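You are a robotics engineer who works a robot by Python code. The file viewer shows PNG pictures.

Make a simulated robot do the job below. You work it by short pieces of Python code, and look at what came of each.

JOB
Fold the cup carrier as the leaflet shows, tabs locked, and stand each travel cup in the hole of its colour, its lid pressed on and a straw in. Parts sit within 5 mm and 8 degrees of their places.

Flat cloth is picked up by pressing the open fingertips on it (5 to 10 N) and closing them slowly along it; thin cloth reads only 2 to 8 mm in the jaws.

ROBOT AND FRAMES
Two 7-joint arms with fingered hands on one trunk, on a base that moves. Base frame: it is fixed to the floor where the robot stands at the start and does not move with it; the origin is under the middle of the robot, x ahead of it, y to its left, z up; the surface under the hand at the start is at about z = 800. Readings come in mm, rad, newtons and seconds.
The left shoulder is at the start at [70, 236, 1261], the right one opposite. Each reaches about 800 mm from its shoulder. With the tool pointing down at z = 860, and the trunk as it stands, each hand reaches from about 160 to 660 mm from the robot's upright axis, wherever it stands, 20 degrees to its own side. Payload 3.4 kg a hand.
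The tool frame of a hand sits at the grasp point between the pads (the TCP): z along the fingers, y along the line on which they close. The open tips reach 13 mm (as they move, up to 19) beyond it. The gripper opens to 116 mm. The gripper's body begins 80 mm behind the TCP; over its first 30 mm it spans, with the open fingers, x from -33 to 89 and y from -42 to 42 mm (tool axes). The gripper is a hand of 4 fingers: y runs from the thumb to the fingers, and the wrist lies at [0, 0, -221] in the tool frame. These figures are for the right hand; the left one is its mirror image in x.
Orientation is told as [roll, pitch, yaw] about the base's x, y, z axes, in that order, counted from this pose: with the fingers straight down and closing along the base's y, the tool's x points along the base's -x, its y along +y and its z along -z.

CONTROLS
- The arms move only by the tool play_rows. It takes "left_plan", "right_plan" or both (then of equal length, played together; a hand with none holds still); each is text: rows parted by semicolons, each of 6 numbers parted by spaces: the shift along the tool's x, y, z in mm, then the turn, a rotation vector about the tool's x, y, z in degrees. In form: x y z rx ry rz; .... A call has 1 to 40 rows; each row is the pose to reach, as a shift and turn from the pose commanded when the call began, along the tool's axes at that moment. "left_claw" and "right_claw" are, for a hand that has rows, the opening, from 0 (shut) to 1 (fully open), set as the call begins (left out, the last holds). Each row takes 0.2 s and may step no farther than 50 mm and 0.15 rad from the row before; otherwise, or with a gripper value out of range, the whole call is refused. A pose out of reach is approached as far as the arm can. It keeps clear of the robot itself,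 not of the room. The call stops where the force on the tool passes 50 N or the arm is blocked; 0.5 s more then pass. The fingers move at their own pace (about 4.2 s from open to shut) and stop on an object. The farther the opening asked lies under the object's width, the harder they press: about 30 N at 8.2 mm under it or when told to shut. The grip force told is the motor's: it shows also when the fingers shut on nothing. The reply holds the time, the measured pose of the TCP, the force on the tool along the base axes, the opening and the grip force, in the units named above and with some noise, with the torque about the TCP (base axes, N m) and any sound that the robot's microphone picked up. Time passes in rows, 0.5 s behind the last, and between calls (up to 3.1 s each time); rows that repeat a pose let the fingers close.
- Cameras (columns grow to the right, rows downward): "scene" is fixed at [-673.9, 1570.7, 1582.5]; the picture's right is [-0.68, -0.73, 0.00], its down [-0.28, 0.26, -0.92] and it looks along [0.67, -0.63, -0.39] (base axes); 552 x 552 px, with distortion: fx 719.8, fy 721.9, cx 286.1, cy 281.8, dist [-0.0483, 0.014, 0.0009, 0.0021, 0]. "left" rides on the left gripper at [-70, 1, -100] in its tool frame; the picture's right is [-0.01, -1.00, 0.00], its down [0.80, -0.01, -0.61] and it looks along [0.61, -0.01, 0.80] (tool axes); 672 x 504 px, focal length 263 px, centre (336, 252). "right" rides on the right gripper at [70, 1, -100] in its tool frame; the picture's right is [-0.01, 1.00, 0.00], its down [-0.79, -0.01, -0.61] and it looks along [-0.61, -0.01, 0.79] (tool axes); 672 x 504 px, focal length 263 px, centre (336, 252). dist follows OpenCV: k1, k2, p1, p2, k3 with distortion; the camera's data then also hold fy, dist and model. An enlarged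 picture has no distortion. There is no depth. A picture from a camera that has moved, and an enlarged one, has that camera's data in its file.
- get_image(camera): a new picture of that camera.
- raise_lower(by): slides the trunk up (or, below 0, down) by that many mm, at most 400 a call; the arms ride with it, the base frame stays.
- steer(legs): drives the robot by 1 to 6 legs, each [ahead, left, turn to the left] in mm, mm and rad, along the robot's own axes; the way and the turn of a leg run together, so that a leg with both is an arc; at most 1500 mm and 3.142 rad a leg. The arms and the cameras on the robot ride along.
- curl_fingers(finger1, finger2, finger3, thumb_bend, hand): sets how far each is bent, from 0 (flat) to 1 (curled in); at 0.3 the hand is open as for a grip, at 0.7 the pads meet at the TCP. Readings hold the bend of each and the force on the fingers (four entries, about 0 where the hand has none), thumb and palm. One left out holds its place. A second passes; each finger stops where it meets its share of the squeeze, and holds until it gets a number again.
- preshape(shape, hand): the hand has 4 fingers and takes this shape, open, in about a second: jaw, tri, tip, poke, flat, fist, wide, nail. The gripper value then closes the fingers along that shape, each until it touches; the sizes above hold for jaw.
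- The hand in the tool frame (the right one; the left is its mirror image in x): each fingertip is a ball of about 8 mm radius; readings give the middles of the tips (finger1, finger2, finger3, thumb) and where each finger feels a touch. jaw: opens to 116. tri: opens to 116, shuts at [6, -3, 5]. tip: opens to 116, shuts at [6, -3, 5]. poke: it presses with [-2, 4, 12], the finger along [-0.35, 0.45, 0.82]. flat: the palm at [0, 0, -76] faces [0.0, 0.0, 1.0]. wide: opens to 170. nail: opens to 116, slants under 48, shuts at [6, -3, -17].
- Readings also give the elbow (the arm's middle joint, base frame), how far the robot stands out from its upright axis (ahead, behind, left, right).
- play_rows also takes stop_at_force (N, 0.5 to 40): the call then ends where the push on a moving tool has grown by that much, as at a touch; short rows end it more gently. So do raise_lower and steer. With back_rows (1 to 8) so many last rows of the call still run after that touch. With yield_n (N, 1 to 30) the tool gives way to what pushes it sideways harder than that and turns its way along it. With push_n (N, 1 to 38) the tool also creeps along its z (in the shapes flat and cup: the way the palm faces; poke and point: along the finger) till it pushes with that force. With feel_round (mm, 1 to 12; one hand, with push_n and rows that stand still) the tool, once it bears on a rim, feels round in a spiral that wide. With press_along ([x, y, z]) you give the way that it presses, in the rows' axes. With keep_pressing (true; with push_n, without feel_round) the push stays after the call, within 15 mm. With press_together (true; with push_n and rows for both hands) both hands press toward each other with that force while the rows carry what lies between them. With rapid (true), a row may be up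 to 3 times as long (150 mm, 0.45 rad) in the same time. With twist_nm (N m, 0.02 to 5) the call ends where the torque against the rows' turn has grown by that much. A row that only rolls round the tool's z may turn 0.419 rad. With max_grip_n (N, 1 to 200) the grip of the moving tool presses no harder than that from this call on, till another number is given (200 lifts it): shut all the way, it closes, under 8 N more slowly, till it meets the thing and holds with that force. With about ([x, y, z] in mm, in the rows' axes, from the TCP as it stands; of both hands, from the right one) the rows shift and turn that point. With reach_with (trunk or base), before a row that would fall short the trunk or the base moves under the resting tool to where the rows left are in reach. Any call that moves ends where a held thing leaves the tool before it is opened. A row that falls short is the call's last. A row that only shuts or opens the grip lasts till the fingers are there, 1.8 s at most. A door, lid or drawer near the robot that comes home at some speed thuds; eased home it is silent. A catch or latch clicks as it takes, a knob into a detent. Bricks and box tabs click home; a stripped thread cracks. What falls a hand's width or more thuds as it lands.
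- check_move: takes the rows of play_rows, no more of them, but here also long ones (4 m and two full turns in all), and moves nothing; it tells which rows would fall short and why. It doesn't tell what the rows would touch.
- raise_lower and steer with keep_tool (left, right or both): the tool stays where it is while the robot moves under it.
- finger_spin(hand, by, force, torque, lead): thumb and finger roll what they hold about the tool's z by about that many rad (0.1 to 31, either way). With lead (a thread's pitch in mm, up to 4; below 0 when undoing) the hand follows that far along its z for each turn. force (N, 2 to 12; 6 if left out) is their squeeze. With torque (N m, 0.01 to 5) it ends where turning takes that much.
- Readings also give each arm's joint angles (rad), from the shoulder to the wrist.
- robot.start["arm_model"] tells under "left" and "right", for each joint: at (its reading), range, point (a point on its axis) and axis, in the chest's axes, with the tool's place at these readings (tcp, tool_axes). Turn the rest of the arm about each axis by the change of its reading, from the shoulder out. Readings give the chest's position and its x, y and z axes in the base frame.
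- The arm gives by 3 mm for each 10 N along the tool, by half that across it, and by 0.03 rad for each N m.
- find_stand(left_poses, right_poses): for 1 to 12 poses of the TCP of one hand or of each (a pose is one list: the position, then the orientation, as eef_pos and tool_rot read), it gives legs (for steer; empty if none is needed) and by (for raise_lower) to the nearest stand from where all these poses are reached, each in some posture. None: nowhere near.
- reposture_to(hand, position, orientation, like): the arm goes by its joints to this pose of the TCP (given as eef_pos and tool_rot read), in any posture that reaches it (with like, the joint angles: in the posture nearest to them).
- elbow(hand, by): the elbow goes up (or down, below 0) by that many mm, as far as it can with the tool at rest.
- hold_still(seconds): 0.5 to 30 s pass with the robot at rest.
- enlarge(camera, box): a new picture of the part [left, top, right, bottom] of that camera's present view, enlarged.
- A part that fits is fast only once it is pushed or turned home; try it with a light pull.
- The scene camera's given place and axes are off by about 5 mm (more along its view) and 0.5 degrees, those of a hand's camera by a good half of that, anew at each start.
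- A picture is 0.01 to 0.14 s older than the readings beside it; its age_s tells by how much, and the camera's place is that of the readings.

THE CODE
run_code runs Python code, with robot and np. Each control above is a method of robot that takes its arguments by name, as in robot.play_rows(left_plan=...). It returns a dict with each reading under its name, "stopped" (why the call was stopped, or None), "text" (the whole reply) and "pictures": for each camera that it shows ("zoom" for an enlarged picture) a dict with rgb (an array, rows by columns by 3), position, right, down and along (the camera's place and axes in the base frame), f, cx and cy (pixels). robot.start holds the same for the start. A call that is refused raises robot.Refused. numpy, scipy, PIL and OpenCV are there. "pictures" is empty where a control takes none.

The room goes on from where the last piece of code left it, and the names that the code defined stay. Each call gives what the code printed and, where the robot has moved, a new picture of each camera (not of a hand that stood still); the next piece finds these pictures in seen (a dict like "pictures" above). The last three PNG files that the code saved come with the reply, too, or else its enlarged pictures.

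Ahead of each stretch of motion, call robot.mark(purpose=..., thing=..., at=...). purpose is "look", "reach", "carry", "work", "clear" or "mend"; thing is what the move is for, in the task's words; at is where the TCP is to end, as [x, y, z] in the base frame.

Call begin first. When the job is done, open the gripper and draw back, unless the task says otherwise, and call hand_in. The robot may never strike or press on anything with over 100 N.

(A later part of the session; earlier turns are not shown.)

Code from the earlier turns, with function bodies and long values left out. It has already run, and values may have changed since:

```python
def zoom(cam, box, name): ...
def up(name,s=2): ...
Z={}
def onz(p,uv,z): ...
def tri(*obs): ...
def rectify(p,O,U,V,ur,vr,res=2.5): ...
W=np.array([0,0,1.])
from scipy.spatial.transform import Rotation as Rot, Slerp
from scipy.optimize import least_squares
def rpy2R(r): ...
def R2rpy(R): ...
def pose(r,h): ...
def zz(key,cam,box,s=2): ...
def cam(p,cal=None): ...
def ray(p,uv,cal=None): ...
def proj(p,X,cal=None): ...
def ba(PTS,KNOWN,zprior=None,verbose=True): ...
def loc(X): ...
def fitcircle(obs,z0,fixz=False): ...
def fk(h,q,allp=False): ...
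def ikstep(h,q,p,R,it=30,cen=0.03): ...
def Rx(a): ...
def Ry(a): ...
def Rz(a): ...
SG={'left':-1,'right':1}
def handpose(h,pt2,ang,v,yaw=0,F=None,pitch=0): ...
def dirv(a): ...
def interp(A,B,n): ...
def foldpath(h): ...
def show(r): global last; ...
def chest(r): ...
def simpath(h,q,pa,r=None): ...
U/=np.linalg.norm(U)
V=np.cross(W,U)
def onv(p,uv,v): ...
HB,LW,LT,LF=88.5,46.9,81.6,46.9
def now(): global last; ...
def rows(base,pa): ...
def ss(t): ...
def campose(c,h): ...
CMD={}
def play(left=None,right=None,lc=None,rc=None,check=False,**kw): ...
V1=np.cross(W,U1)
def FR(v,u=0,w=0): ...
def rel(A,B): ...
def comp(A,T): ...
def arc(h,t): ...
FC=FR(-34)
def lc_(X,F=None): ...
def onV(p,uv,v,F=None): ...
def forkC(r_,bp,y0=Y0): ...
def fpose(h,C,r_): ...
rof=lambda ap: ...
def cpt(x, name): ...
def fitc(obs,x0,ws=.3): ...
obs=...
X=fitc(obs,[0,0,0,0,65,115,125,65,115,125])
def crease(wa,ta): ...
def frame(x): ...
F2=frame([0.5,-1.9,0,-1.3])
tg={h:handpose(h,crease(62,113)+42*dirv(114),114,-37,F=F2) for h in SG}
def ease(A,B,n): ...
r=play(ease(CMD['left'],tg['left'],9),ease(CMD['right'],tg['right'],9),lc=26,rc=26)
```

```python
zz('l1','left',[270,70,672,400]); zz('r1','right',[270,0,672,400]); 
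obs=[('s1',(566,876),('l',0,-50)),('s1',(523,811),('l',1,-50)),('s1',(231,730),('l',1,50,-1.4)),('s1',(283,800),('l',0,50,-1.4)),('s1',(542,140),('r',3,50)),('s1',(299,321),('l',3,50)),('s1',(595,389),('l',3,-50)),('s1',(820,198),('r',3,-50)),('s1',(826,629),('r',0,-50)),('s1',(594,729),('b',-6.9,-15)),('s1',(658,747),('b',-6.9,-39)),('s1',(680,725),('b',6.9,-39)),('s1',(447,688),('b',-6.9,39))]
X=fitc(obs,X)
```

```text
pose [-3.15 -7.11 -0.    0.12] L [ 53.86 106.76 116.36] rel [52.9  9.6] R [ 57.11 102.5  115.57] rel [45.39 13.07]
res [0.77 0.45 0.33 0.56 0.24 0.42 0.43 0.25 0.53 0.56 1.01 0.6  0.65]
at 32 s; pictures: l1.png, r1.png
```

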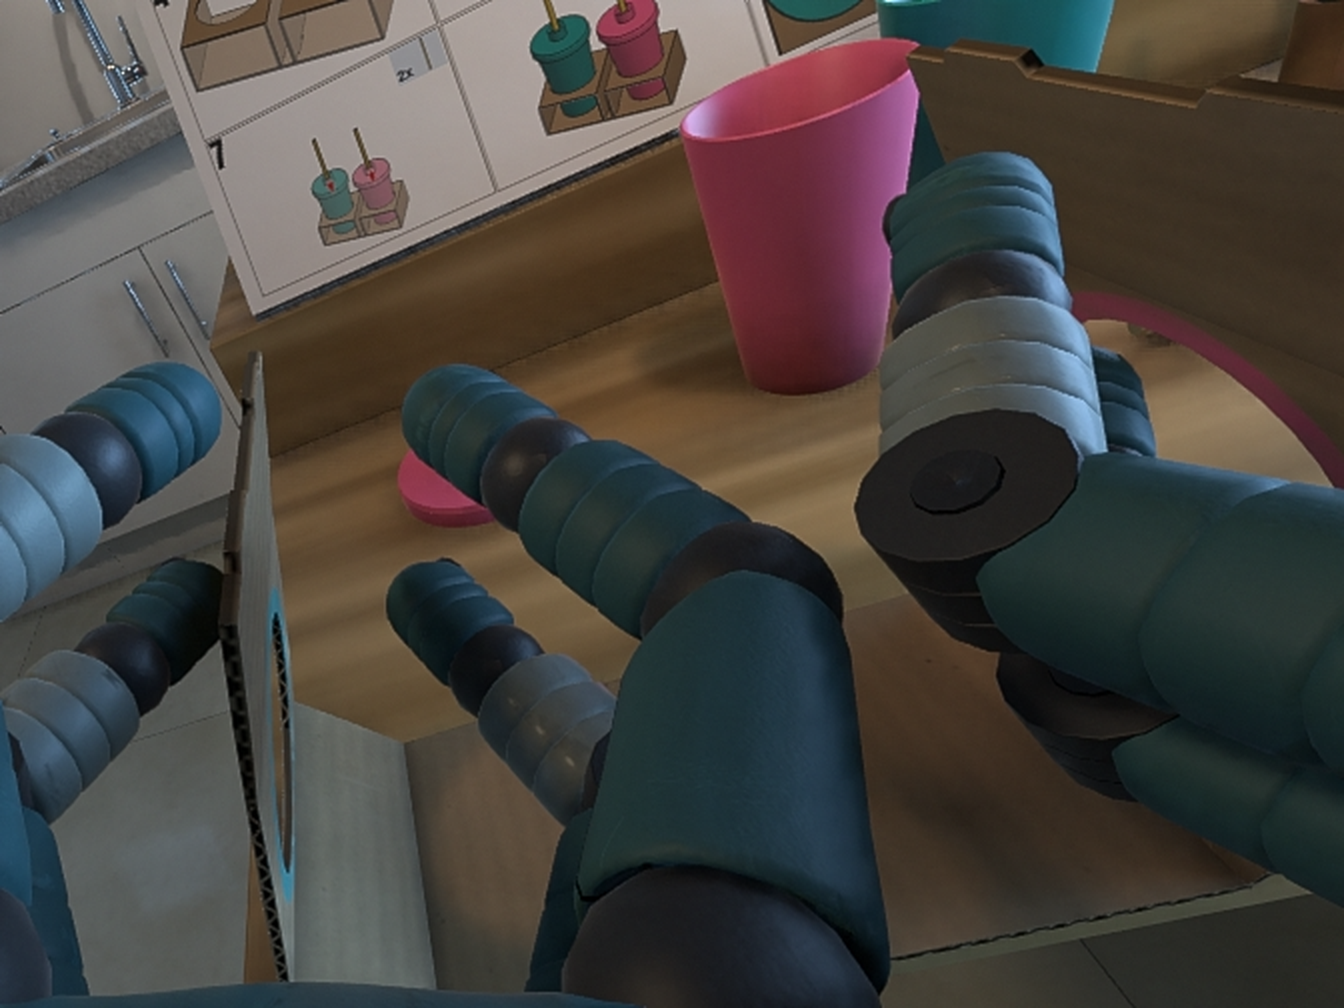

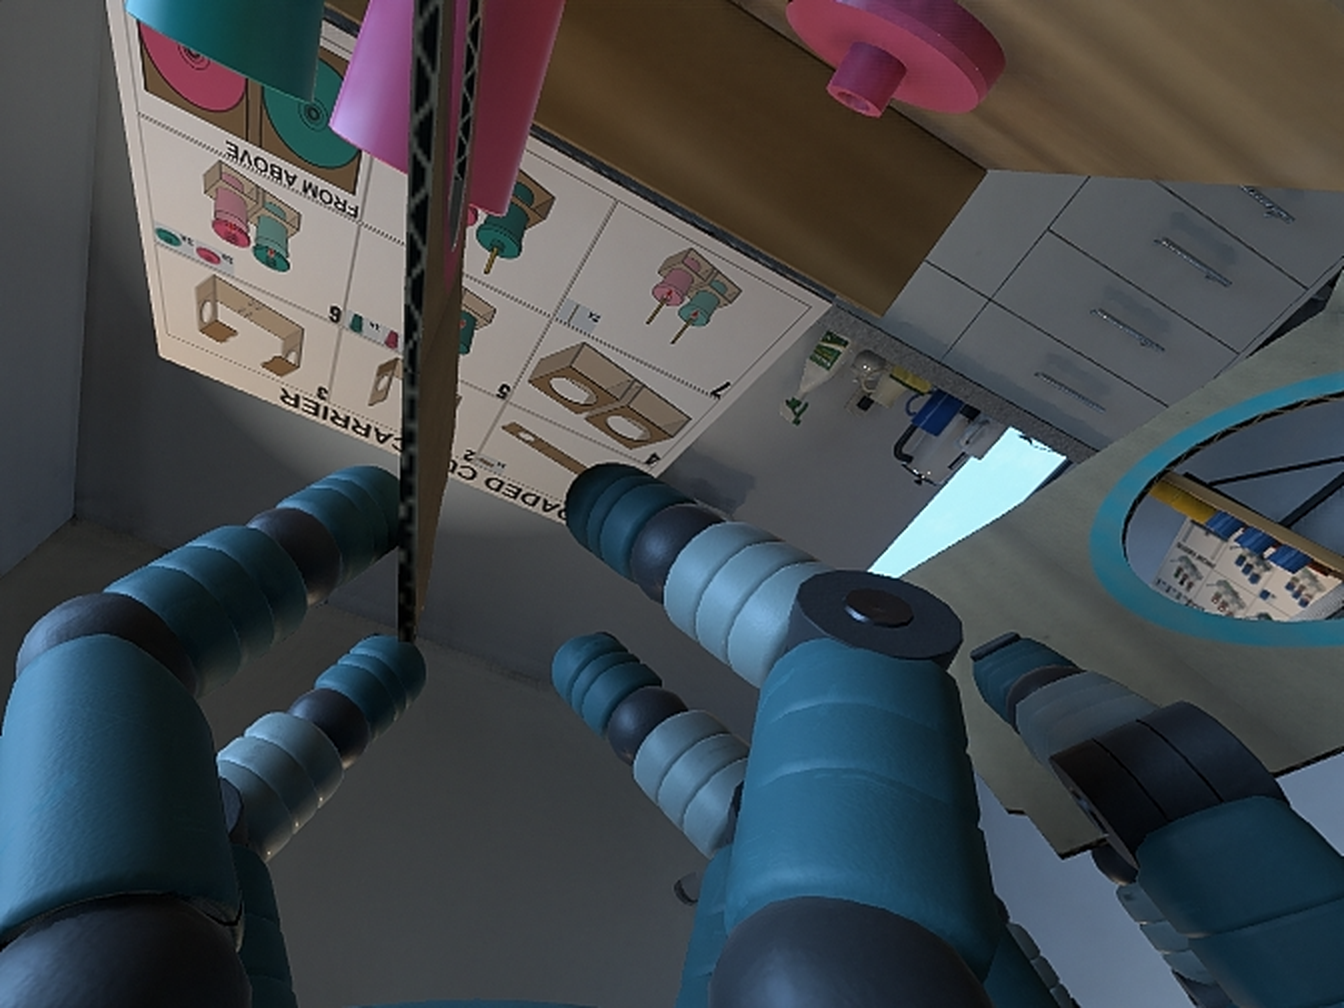

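```python
obs+=[('l1',(227,627),('l',3,-50)),('l1',(258,353),('l',3,50)),('l1',(404,742),('l',0,50,1.4)),('l1',(293,703),('l',1,50,1.4)),('l1',(908,54),('r',3,50,1.4)),('l1',(1268,877),('r',0,-50)),
('r1',(406,639),('r',3,-50)),('r1',(1061,857),('l',3,50,1.4))][:-1]
X=fitc(obs,X)
for k,n in [('l1',('l',2,-50)),('r1',('r',2,-50)),('r1',('l',3,50)),('r1',('l',3,-50)),('s1',('l',2,50)),('s1',('r',2,50))]: print(k,n,proj(k,cpt(X,n)))
for h in SG:
    p,R=CMD[h]; print(h,[R.T@(cpt(X,(h[0],i,-50))-p) for i in (2,3)])
```

```text
pose [-1.2  -6.78  0.06  0.16] L [ 51.89 110.72 110.92] rel [58.84  0.2 ] R [ 75.3   86.04 133.97] rel [10.75 47.93]
res [1.25 0.03 0.81 1.12 0.4  1.2  0.64 0.41 0.6  1.61 2.1  1.1  1.37 0.58 0.69 1.79 0.77 1.42 2.75 1.39]
l1 ('l', 2, -50) [258.05 809.42]
r1 ('r', 2, -50) [257.03 390.97]
r1 ('l', 3, 50) [859.07 599.1 ]
r1 ('l', 3, -50) [1049.86  853.52]
s1 ('l', 2, 50) [278.51 464.27]
s1 ('r', 2, 50) [585.6  196.79]
left [array([ 49.12,   8.03, -15.16]), array([  5.09,  10.4 , -14.76])]
right [array([ 43.58, -28.9 , -10.19]), array([  2.14, -13.85, -10.98])]
at 32 s; pictures: none, as the robot has not moved
```

```python
def resid(x,k,uv,n,n2=None,so=np.zeros(3)):
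    o,d=ray(k,uv)
    if Z[k]['cam']=='scene': o=o+so
    A=cpt(x,n)
    if n2 is None: return np.cross(d,A-o)
    m=np.cross(cpt(x,n2)-A,d); return np.array([(A-o)@m/np.linalg.norm(m)])
def fitc(obs,x0,ws=.5):
    x0=np.r_[np.array(x0,float)[:10],0,0,0]
    def f(x):
        r=list((x-x0)[:10]*.01)+[x[2]/ws]+list(x[10:]/4)
        for ob in obs: r+=list(resid(x,*ob,so=x[10:]))
        return r
    s=least_squares(f,x0); x=s.x; sd=np.sqrt(np.diag(np.linalg.inv(s.jac.T@s.jac)))*.6
    print('pose',x[:4],'L',x[4:7],'rel',np.diff(x[4:7]),'R',x[7:10],'rel',np.diff(x[7:10]),'so',x[10:]);print('sd',sd[:10])
    print('res',np.array([np.linalg.norm(resid(x,*ob,so=x[10:])) for ob in obs]))
    return x[:10]
def E(h,i,v,off=0): return ((h,i-1,v,0),(h,i,v,0))
obs+=[('r1',(1061,857),('l',3,-50,1.4)),('r1',(427,10),*E('r',2,-50)),('r1',(414,250),*E('r',2,-50)),('r1',(407,520),*E('r',3,-50)),('s1',(567,272),*E('r',2,50)),('l1',(282,970),*E('l',2,-50)),('s1',(824,565),*E('r',1,-50))][:-1]
X=fitc(obs,[0,-6,0,0,54,110,112,54,110,112])
for h in SG:
    p,R=CMD[h]; print(h,[R.T@(cpt(X,(h[0],i,-50))-p) for i in (2,3)])
```

```text
pose [-1.58 -7.41 -0.09  0.02] L [ 52.68 109.44 112.8 ] rel [56.76  3.37] R [ 56.46 109.   105.73] rel [52.54 -3.27] so [ 0.17 -1.24 -0.29]
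sd [0.33 0.32 0.23 0.1  0.43 1.8  3.15 0.68 0.5  0.87]
res [0.63 0.46 0.86 0.62 0.35 0.71 0.47 0.64 0.17 0.84 1.32 0.62 0.77 0.36 0.93 1.67 0.7  1.03 3.36 1.6  2.02 0.91 0.18 0.28 1.05 0.4 ]
left [array([ 49.01,   9.93, -15.61]), array([  4.92,  10.86, -15.22])]
right [array([ 45.75,  -7.52, -11.51]), array([  2.11, -13.87, -11.79])]
at 32 s; pictures: none, as the robot has not moved
```

```python
F2=frame(X); YW=15; SP=32; CR=crease(54.5,109.2); print(CR)
def flpose(h,cr,ang,lag=0,yaw=None,dep=11,F=None):
    yaw=YW if yaw is None else yaw
    return handpose(h,np.array(cr)+SP*dirv(ang)+19*np.cos(np.radians(yaw))*dirv(ang+lag),ang+lag,-50+dep-19*np.sin(np.radians(yaw)),yaw,F=F or F2)
tg={h:flpose(h,CR,110) for h in SG}
p1={h:ease(CMD[h],tg[h],4)+[tg[h]]*2 for h in SG}
A=[112,116,122,129,136,143,150,157,164,171,178,185,191,196,199,200]
p2={h:[flpose(h,CR+np.array([8,-.5])*(a-110)/90,a,10*(a-110)/90) for a in A] for h in SG}
ck=play(p1['left']+p2['left'],p1['right']+p2['right'],check=True)
if ck['text'].startswith('every'):
    robot.mark(purpose='reach',thing='cup carrier',at=tg['right'][0].tolist())
    r=play(p1['left'],p1['right'],lc=0,rc=0,max_grip_n=30); print(r['left_fingertips'],r['right_fingertips'])
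    zz('s1','scene',[215,270,375,430])
```

```text
[ 88.9  115.24]
every row is in reach
left fingertips at the last pose, as now bent (base frame): [[274.0, 607.0, 905.0], [274.0, 641.0, 923.0], [268.0, 661.0, 887.0], [268.0, 627.0, 868.0]]
right fingertips at the last pose, as now bent (base frame): [[313.0, 513.0, 887.0], [294.0, 540.0, 869.0], [288.0, 560.0, 905.0], [307.0, 534.0, 923.0]]
t 34.0 stopped None base [-175.4, 446.0, 0.29] chest [-174.4, 445.2, 1260.2]
left uvw [-73.49 -90.07 160.1 ] F [-0.32 -0.01  0.6 ] M [ 0.01 -0.02  0.  ] w 0.0 g 2.8 [0.0, 4.0, 3.8, 0.0, 0.0, 0.0] q [-0.04, 0.387, -0.902, 1.696, 1.293, 0.929, 0.106]
right uvw [ 71.25 -89.84 158.7 ] F [0.39 0.61 0.3 ] M [-0.01 -0.04  0.01] w 0.0 g 30.0 [30.4, 0.0, 0.1, 0.1, 30.4, 0.0] q [0.052, 0.428, -1.016, 1.682, -1.763, -0.997, 0.091]
left_mean force [-0.3, 0.18, 0.1]
left_touch [None, [18.5, 3.0, 4.9], [18.1, 0.9, 5.1], None]
right_mean force [-0.28, -0.23, 0.7]
right_touch [[19.1, 1.2, 4.9], None, None, [18.0, -1.9, 3.4]]
left joints allow a turn about the tool's z of [3.665, -2.793]
right joints allow a turn about the tool's z of [2.793, -3.665]
left err [-0.07  0.86  0.26] [ 0.06  0.   -0.04]
right err [ 0.44 -0.43 -1.14] [ 0.12 -0.03 -0.07]
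[[-18.9, 7.4, 4.3], [19.2, 9.8, 4.9], [18.7, -5.7, 5.1], [-18.5, -6.1, 3.9]] [[20.0, 5.0, 4.7], [-19.8, 3.6, 2.7], [-19.5, -6.0, 2.8], [17.5, -7.2, 4.2]]
at 34 s; pictures: scene, right, left, s1.png
```

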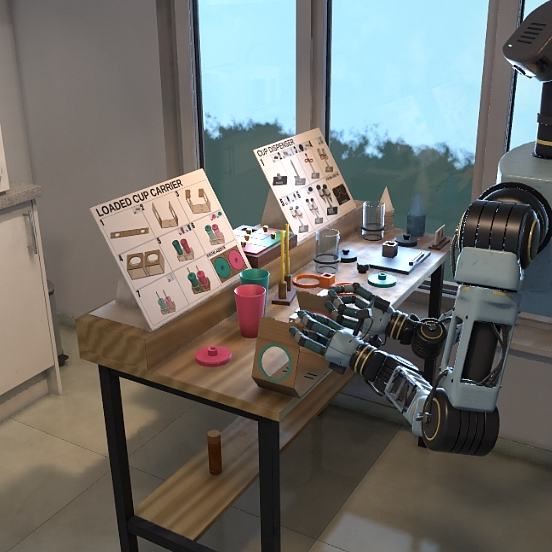

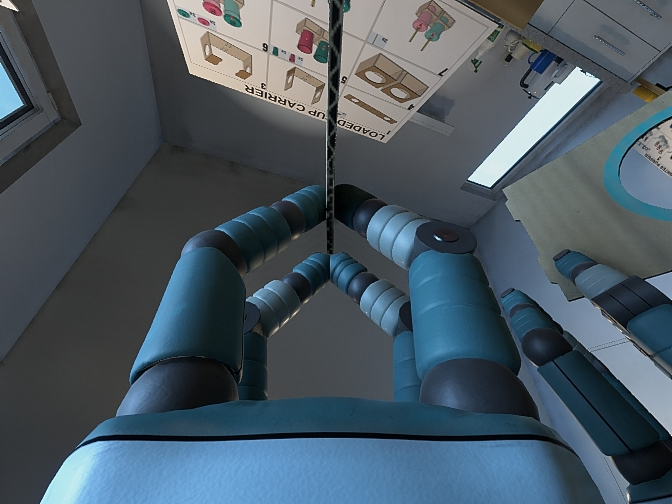

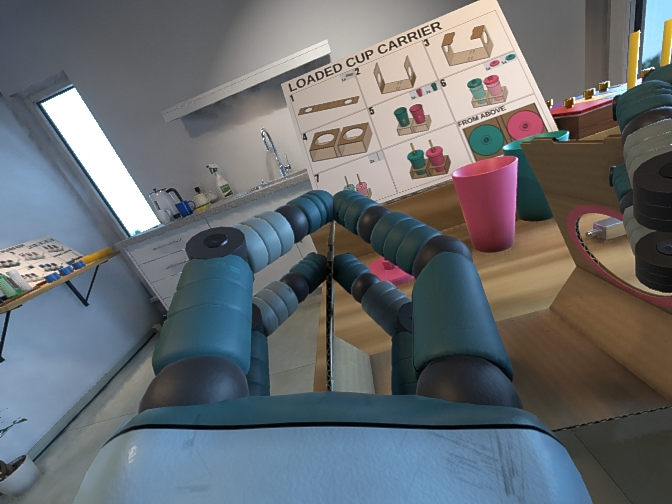

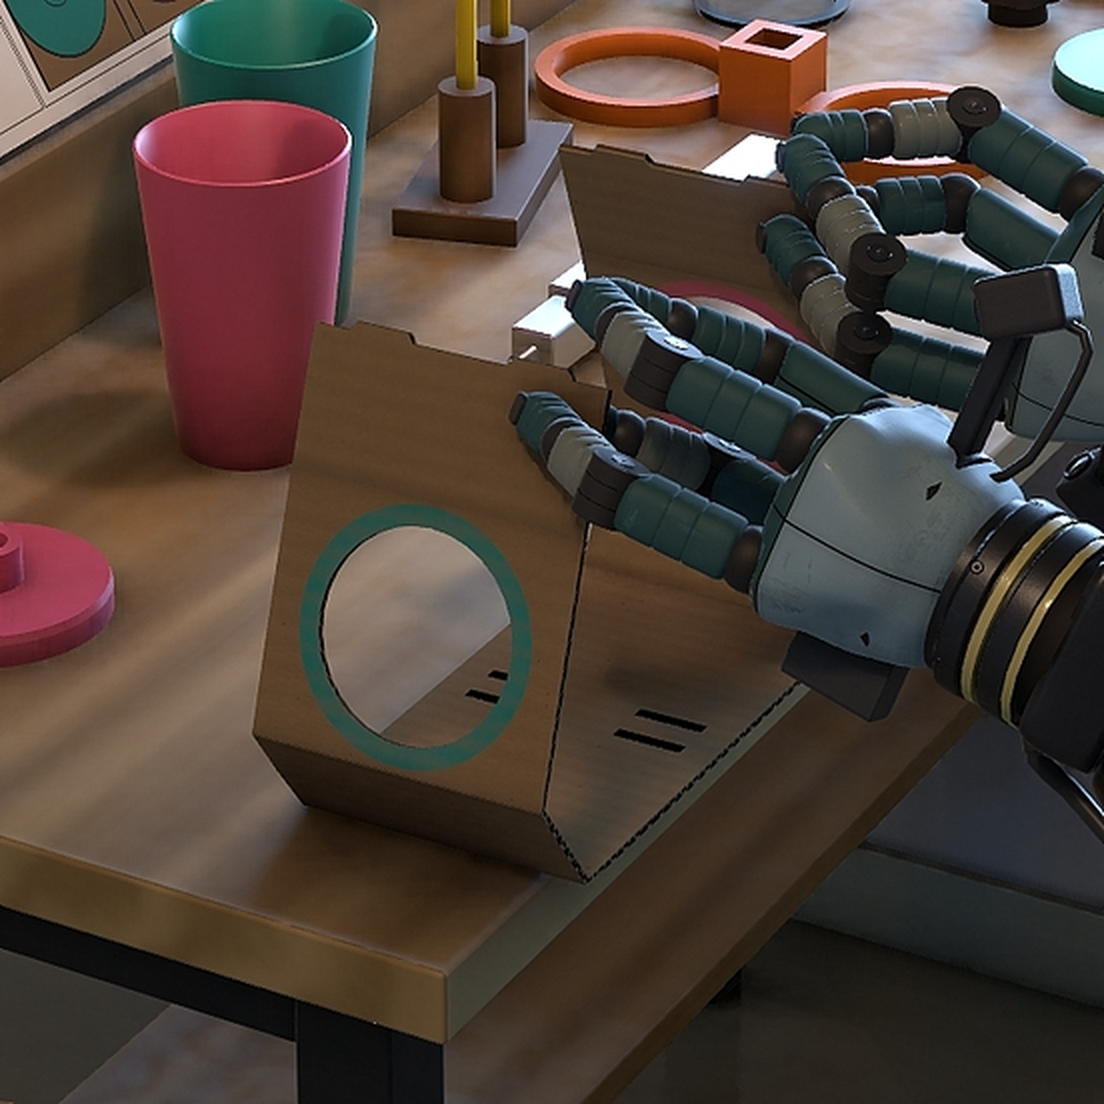

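```python
obs=[('s1',(586,880),('l',0,-50)),('s1',(545,812),('l',1,-50)),('s1',(253,734),('l',1,50,-1.4)),('s1',(304,804),('l',0,50,-1.4)),('s1',(561,145),('r',3,50)),('s1',(318,323),('l',3,50)),('s1',(610,390),('l',3,-50)),('s1',(618,733),('b',-6.9,-15)),('s1',(682,750),('b',-6.9,-39)),('s1',(703,729),('b',6.9,-39)),('s1',(469,693),('b',-6.9,39)),('s1',(588,276),*E('r',2,50)),('s1',(586,550),*E('l',2,-50))]
X=fitc(obs,X)
# keep the real grasp: turn each hand rigidly about its crease line
def about(h,P0,c2,dang,shift2=(0,0),dv=0,F=None):
    Oo,Uu,Vv=F or F2; s=SG[h]; c=Oo+s*Uu*c2[0]+W*c2[1]
    Rr=Rot.from_rotvec(-s*Vv*np.radians(dang)).as_matrix()
    return c+Rr@(P0[0]-c)+s*Uu*shift2[0]+W*shift2[1]+Vv*dv, Rr@P0[1]
p2={h:[(p+V1*10*ss((a-110)/70),R) for (p,R),a in zip(p2[h],A)] for h in SG}
robot.mark(purpose='work',thing='cup carrier',at=p2['right'][-1][0].tolist())
r=play(p2['left'][:7],p2['right'][:7],lc=0,rc=0); print(r['left_fingertips'],r['right_fingertips'])
zz('s1','scene',[215,270,375,430])
```

```text
pose [  0.1  -13.44  -0.02  -0.32] L [ 54.52 108.26 108.45] rel [53.74  0.19] R [ 58.54 107.29 109.5 ] rel [48.75  2.21] so [0.01 0.01 1.37]
sd [3.42 2.77 0.3  0.23 0.54 1.13 2.26 2.27 1.33 2.28]
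res [1.11 0.17 0.41 0.47 0.   0.51 0.87 0.82 0.34 0.71 0.88 0.   0.  ]
t 36.2 stopped None base [-175.4, 446.0, 0.29] chest [-174.6, 445.2, 1260.0]
left uvw [-51.19 -84.17 137.9 ] F [-0.55 -0.46  1.2 ] M [ 0.05 -0.05  0.03] w 6.0 g 28.3 [0.1, 6.9, 6.8, 0.0, 0.1, 0.0] q [-0.073, 0.384, -0.836, 1.724, 1.354, 0.688, -0.7]
right uvw [ 48.1  -83.49 137.6 ] F [-0.65 -0.43  0.5 ] M [-0.03  0.1   0.  ] w 0.0 g 30.1 [32.5, 0.0, 0.0, 0.0, 31.9, 0.1] q [0.058, 0.457, -0.998, 1.714, -1.653, -0.791, -0.719]
left_touch [None, [15.8, 3.6, 4.4], [21.2, -1.8, 4.9], None]
right_touch [[20.5, 0.9, 5.5], None, None, [17.6, -2.3, 3.8]]
left joints allow a turn about the tool's z of [3.316, -3.665]
right joints allow a turn about the tool's z of [3.665, -2.269]
left err [-0.48  0.45  1.02] [0.07 0.03 0.17]
right err [0.12 0.09 0.72] [-0.13  0.09 -0.1 ]
[[-18.7, 8.3, 2.0], [18.6, 8.4, 5.1], [18.8, -6.5, 5.1], [-18.7, -8.8, 3.2]] [[20.0, 5.0, 4.7], [-19.8, 3.6, 2.7], [-19.5, -6.0, 2.8], [19.0, -6.7, 4.5]]
at 36 s; pictures: scene, right, left, s1.png
```

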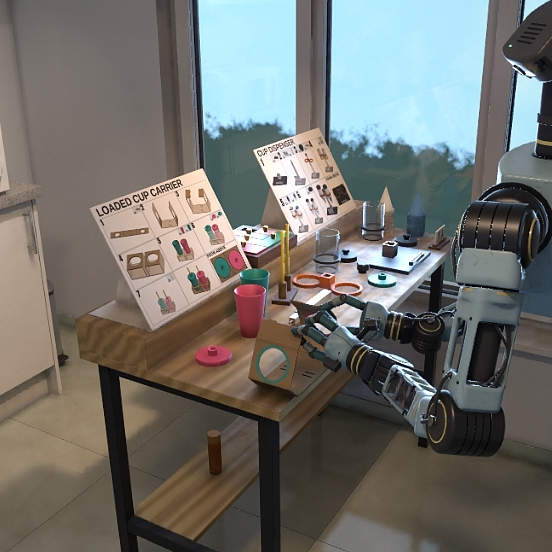

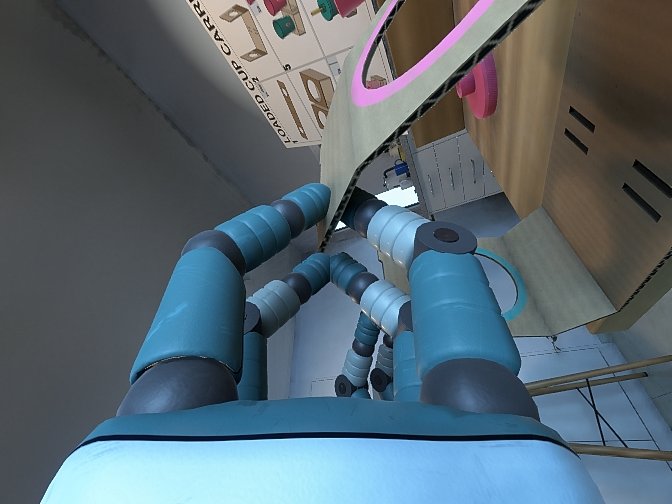

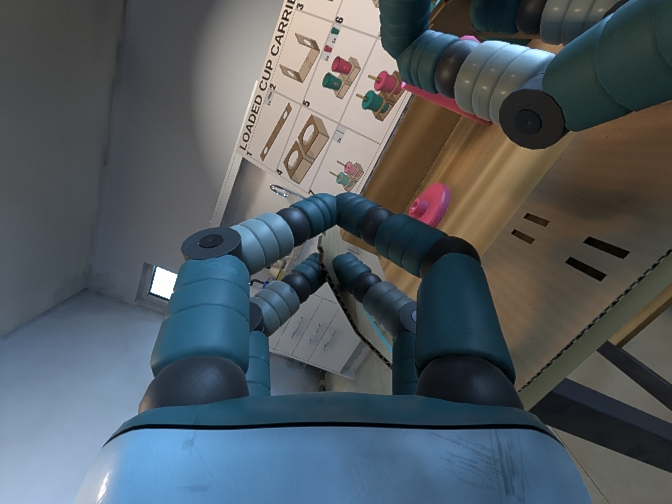

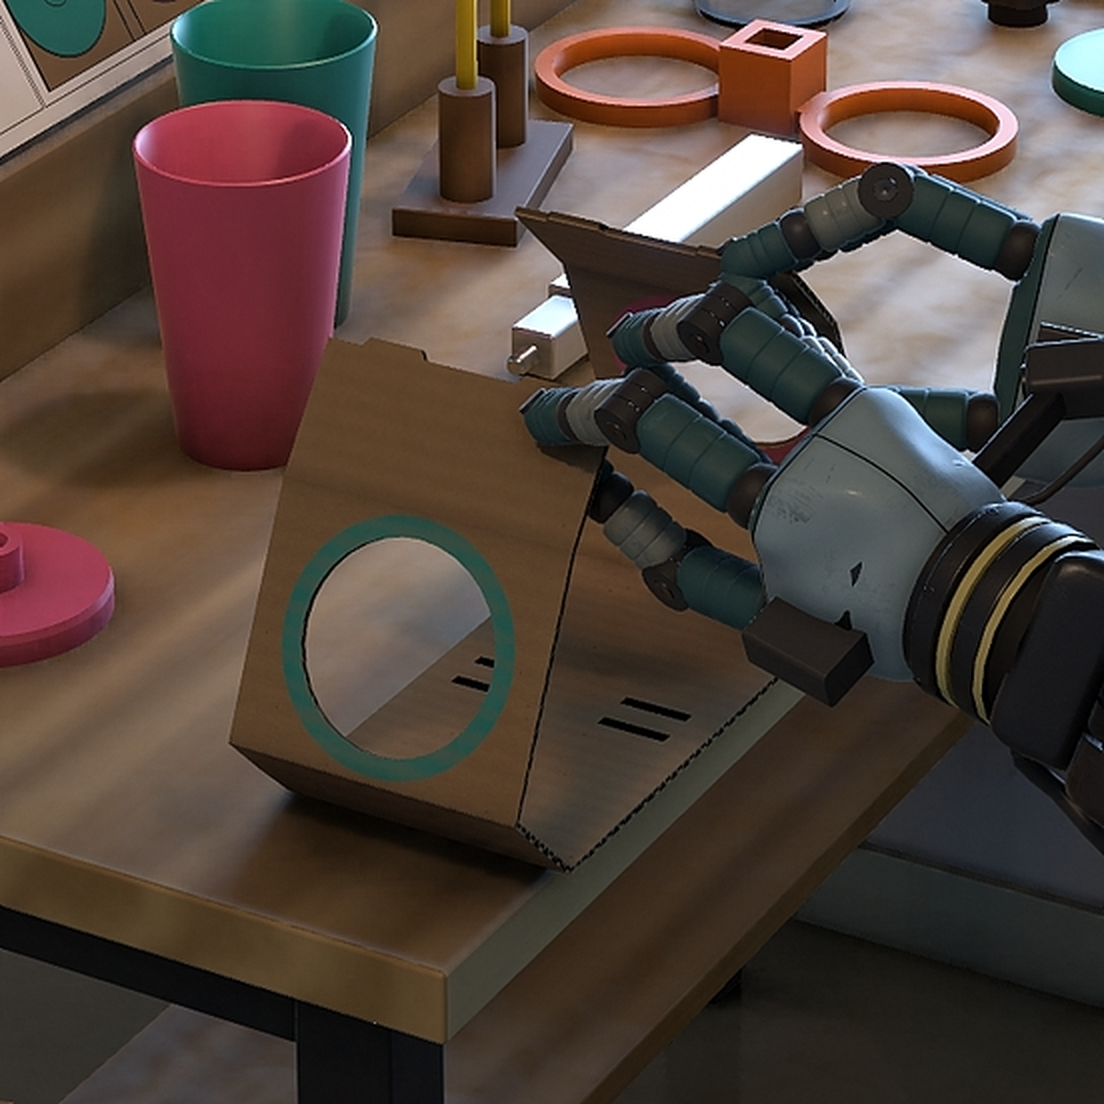

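```python
print(r['left_bend'],r['right_bend'])
r=robot.curl_fingers(finger2=0.8,finger3=0.8,hand='left'); show(r); print(r['left_fingertips'],r['left_bend'])
zz('s1','scene',[215,270,375,430]); zz('l1','left',[230,150,672,400]); zz('r1','right',[270,0,672,400]); 
```

```text
[0.71, 0.69, 0.7, 0.67] [0.71, 0.72, 0.71, 0.71]
t 39.9 stopped None base [-175.4, 446.0, 0.29] chest [-174.5, 445.1, 1260.0]
left uvw [-51.23 -83.95 137.9 ] F [0.  0.  1.5] M [ 0.   -0.03  0.  ] w 0.0 g 3.0 [0.0, 2.9, 2.7, 0.0, 0.1, 0.0] q [-0.073, 0.384, -0.834, 1.724, 1.354, 0.688, -0.7]
right uvw [ 48.51 -83.51 137.3 ] F [-0.23 -0.77  0.7 ] M [0.   0.07 0.02] w 0.0 g 29.7 [33.4, 0.0, 0.0, 0.1, 33.0, 0.0] q [0.058, 0.457, -0.998, 1.714, -1.653, -0.792, -0.717]
left_mean force [0.2, -0.32, 0.54]
left_touch [None, [14.7, 3.9, 5.8], [21.9, -3.5, 3.8], None]
right_mean force [-0.25, 0.43, 0.11]
right_touch [[19.7, 0.9, 5.0], None, None, [17.8, -3.6, 3.5]]
[[-18.8, 3.7, 2.5], [19.0, 10.3, 5.5], [19.4, -8.0, 5.3], [-18.9, -4.9, 3.2]] [0.72, 0.69, 0.7, 0.73]
at 40 s; pictures: scene, left, s1.png, l1.png, r1.png
```

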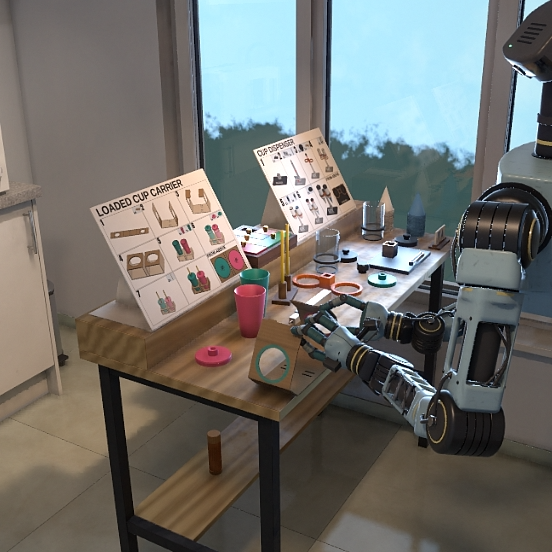

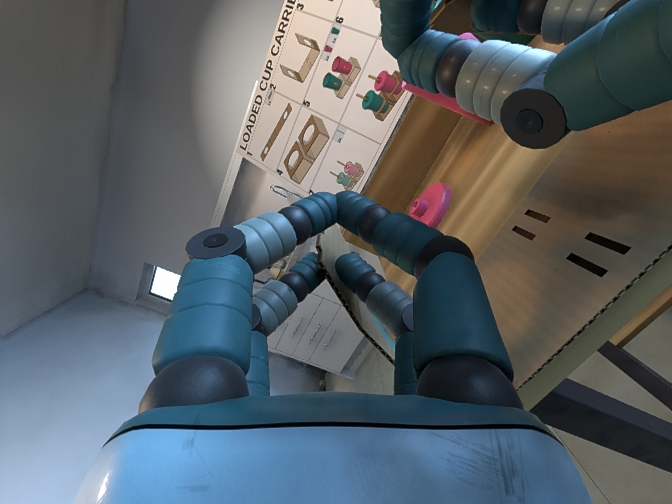

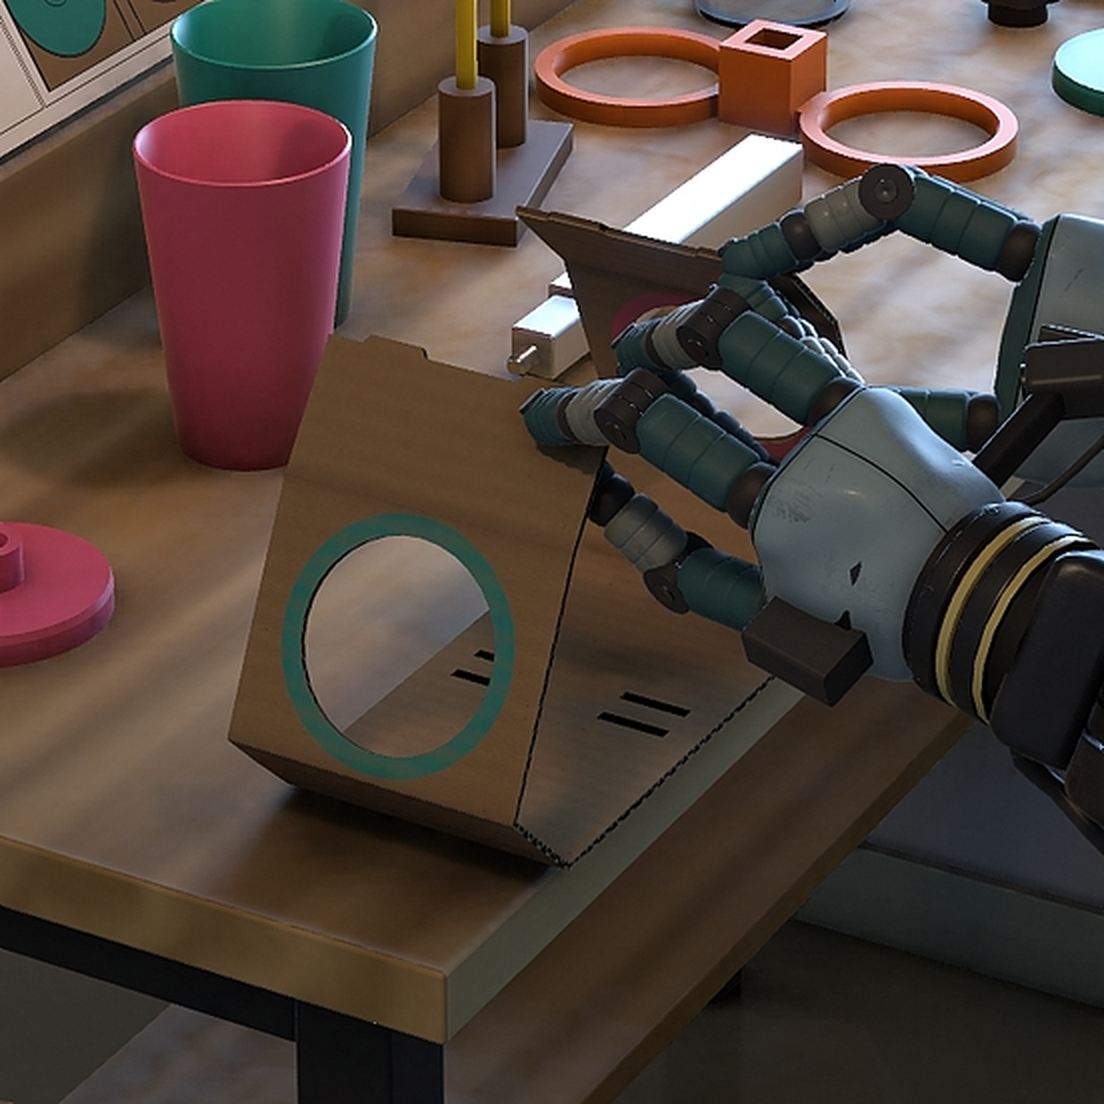

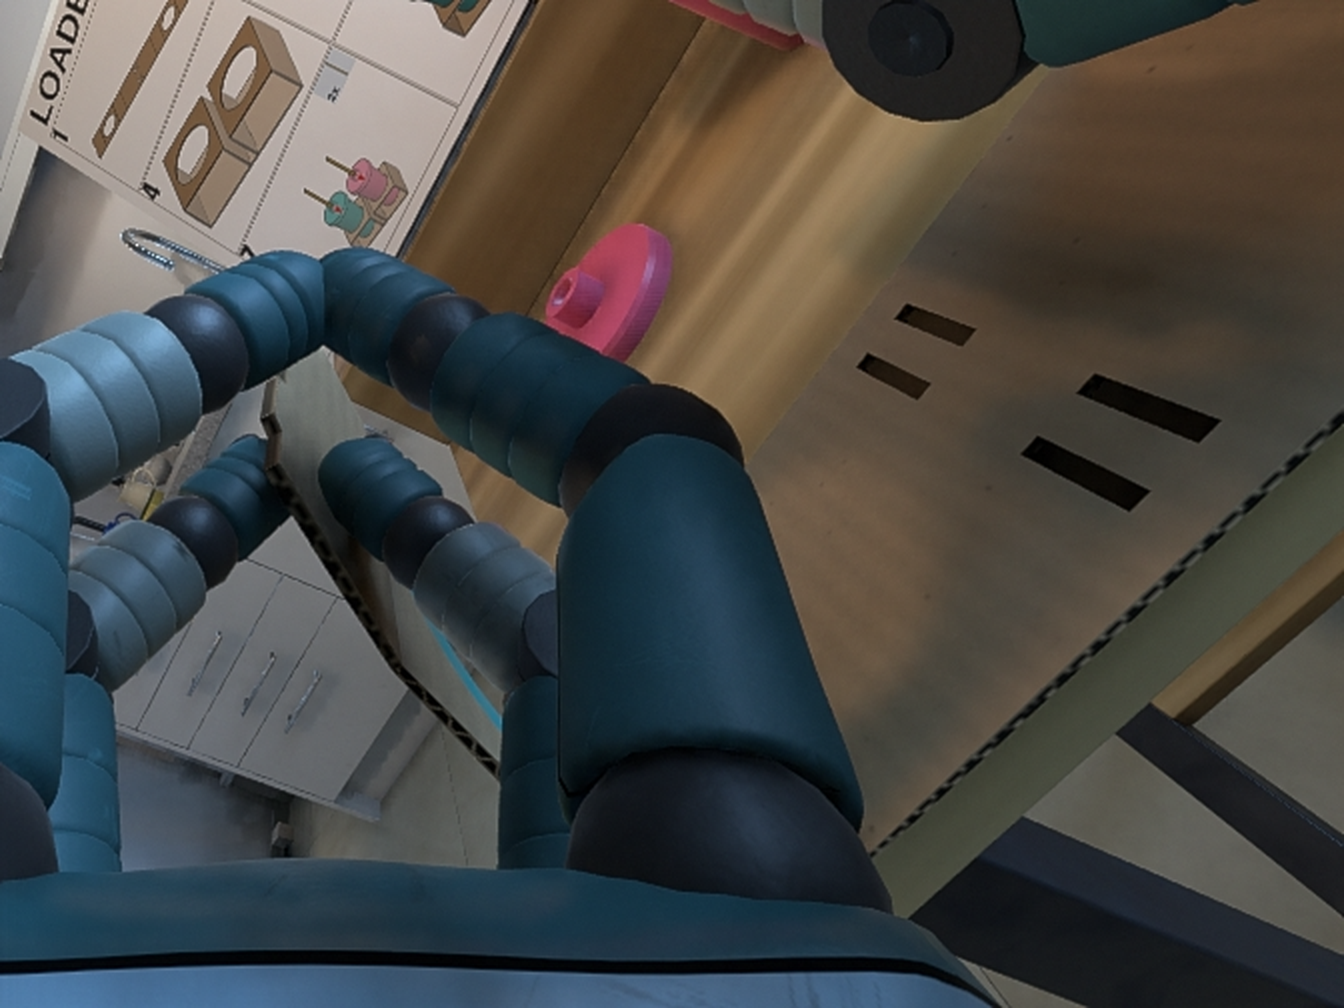

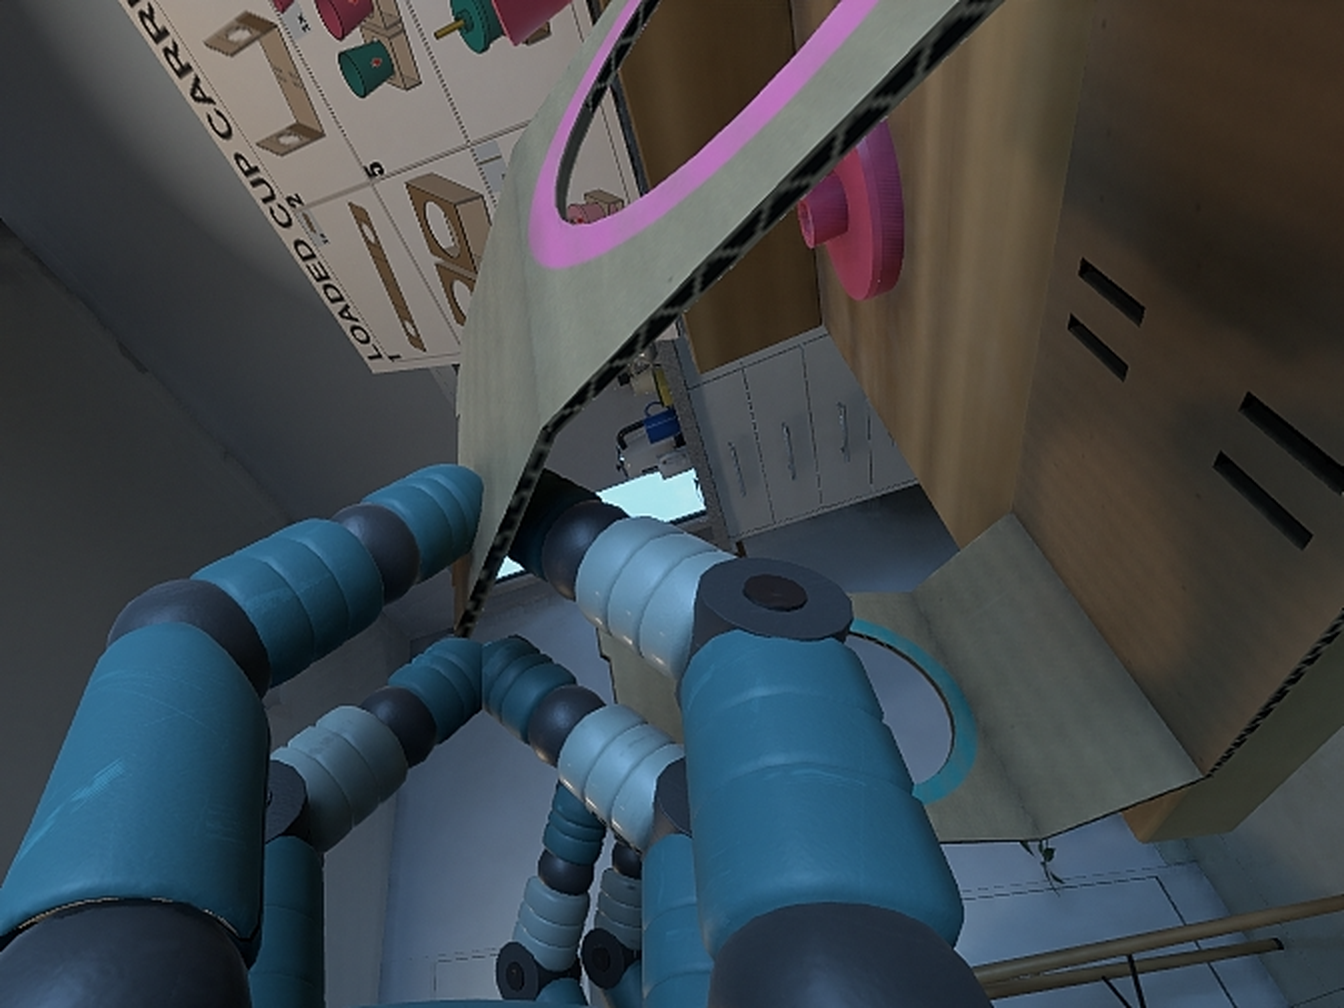

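```python
obs=[('s1',(567,865),('l',0,-50)),('s1',(517,823),('l',1,-50)),('s1',(229,739),('l',1,50,-1.4)),('s1',(294,786),('l',0,50,-1.4)),('s1',(518,210),('r',3,50)),('s1',(329,334),('l',3,50)),('s1',(601,716),('b',-6.9,-15)),('s1',(667,734),('b',-6.9,-39)),('s1',(688,714),('b',6.9,-39)),('s1',(454,674),('b',-6.9,39)),('s1',(567,262),('r',2,50)),('s1',(595,370),*E('r',2,50)),('s1',(285,465),('l',2,50)),
('l1',(274,472),('l',3,-50)),('l1',(394,668),('l',2,-50)),('l1',(495,770),*E('l',2,-50)),('l1',(901,311),('b',6.9,39.2)),('l1',(863,360),('b',-6.9,39.2)),('l1',(1211,432),('b',6.9,-39.2)),('l1',(1141,501),('b',-6.9,-39.2)),
('r1',(547,430),('r',2,-50)),('r1',(462,636),('r',3,-50)),('r1',(975,5),*E('r',2,-50)),('r1',(1204,777),('l',0,-50)),('r1',(1040,841),('l',1,-50)),('r1',(1011,513),('l',0,50,1.4)),('r1',(913,593),('l',1,50,1.4)),('r1',(1082,267),('b',6.9,39.2)),('r1',(1070,322),('b',-6.9,39.2)),('r1',(1308,541),('b',-6.9,-39.2))]
X=fitc(obs,[0,-9,0,0,40,110,120,45,110,135],ws=5)
for h in SG:
    p,R=CMD[h]; print(h,[R.T@(cpt(X,(h[0],i,-50))-p) for i in (2,3)])
```

```text
pose [ 3.48 -6.83 -1.08 -0.89] L [ 43.48 114.57 126.19] rel [71.1  11.61] R [ 51.48 116.35 136.64] rel [64.87 20.29] so [-0.6   0.87 -1.81]
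sd [0.24 0.28 0.23 0.1  0.38 0.39 0.95 0.67 0.38 0.8 ]
res [1.56 0.8  0.58 1.41 1.47 0.13 0.7  0.72 0.65 0.83 1.42 1.11 2.17 0.29 0.47 0.24 1.86 1.36 1.55 1.09 0.11 1.11 0.78 0.36 1.51 1.64 2.06 0.49 1.04 0.6 ]
left [array([ 42.85, -14.67, -16.99]), array([ 5.22,  6.22, -7.34])]
right [array([ 41.97,  11.05, -19.57]), array([ 1.55, -2.44, -8.21])]
at 40 s; pictures: none, as the robot has not moved
```

```python
F2=frame([1.5,-5,0,0]); SP=31
def seg(h,A0,A1,n,**kw):
    A0=np.array(A0,float);A1=np.array(A1,float)
    out=[]
    for t in np.linspace(0,1,n+1)[1:]:
        t=.5*t+.5*ss(t); a=A0+(A1-A0)*t; out.append(flpose(h,a[:2],a[2],a[3],dep=16.5,**kw))
    return out
def blend(h,pa,start):
    d=CMD[h][0]-start[0]; dr=Rot.from_matrix(CMD[h][1]@start[1].T).as_rotvec(); n=len(pa)
    print(h,'start gap',np.array([d@U,d@V,d[2]]),np.degrees(np.linalg.norm(dr)))
    return [(p+d*(1-(i+1)/n),Rot.from_rotvec(dr*(1-(i+1)/n)).as_matrix()@R) for i,(p,R) in enumerate(pa)]
A0=[85,109,133,21.4]; A1=[108,109,165,28]
pa={h:blend(h,seg(h,A0,A1,8),flpose(h,A0[:2],A0[2],A0[3],dep=16.5)) for h in SG}
ck=play(pa['left'],pa['right'],check=True)
if ck['text'].startswith('every'):
    r=play(pa['left'],pa['right'],lc=0); print(r['left_fingertips'],r['right_fingertips'])
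    zz('s1','scene',[215,270,375,430]); zz('l1','left',[180,50,672,420]); zz('r1','right',[180,30,672,400]); 
```

```text
left start gap [-3.92 -1.9  -0.66] 0.0496128458262807
right start gap [-2.16 -1.85 -0.66] 0.04961284582628059
every row is in reach
left fingertips at the last pose, as now bent (base frame): [[275.0, 623.0, 914.0], [277.0, 659.0, 928.0], [276.0, 662.0, 910.0], [275.0, 625.0, 905.0]]
right fingertips at the last pose, as now bent (base frame): [[323.0, 511.0, 913.0], [301.0, 541.0, 907.0], [300.0, 543.0, 916.0], [321.0, 513.0, 925.0]]
t 42.2 stopped None base [-175.4, 446.0, 0.29] chest [-174.8, 444.2, 1262.2]
left uvw [-60.59 -82.43 111.6 ] F [-0.07  0.12 -0.1 ] M [ 0.03 -0.07  0.  ] w 5.0 g 3.0 [0.0, 10.3, 10.5, 0.0, 0.0, 0.1] q [-0.15, 0.37, -0.726, 1.787, 1.604, 0.522, -1.599]
right uvw [ 63.77 -81.67 112.8 ] F [-0.2   0.37  0.5 ] M [0.   0.05 0.01] w 0.0 g 29.9 [33.0, 0.1, 0.0, 0.0, 32.7, 0.1] q [0.017, 0.51, -0.935, 1.787, -1.4, -0.674, -1.559]
left_touch [None, [15.0, 4.2, 5.5], [21.4, -1.9, 4.1], None]
right_touch [[19.5, 1.4, 3.9], None, None, [17.8, -2.8, 4.0]]
left joints allow a turn about the tool's z of [1.396, -4.538]
right joints allow a turn about the tool's z of [4.538, -1.571]
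left err [-0.83  0.43 -0.09] [ 0.05 -0.01  0.13]
right err [ 0.66 -0.07  1.11] [-0.16  0.13 -0.07]
[[-18.9, 6.4, 0.6], [19.1, 9.4, 4.7], [19.3, -6.6, 5.6], [-19.2, -6.8, 1.9]] [[20.0, 5.0, 4.7], [-19.8, 3.6, 2.7], [-19.5, -6.0, 2.8], [19.0, -6.7, 4.5]]
at 42 s; pictures: scene, right, left, s1.png, l1.png, r1.png
```

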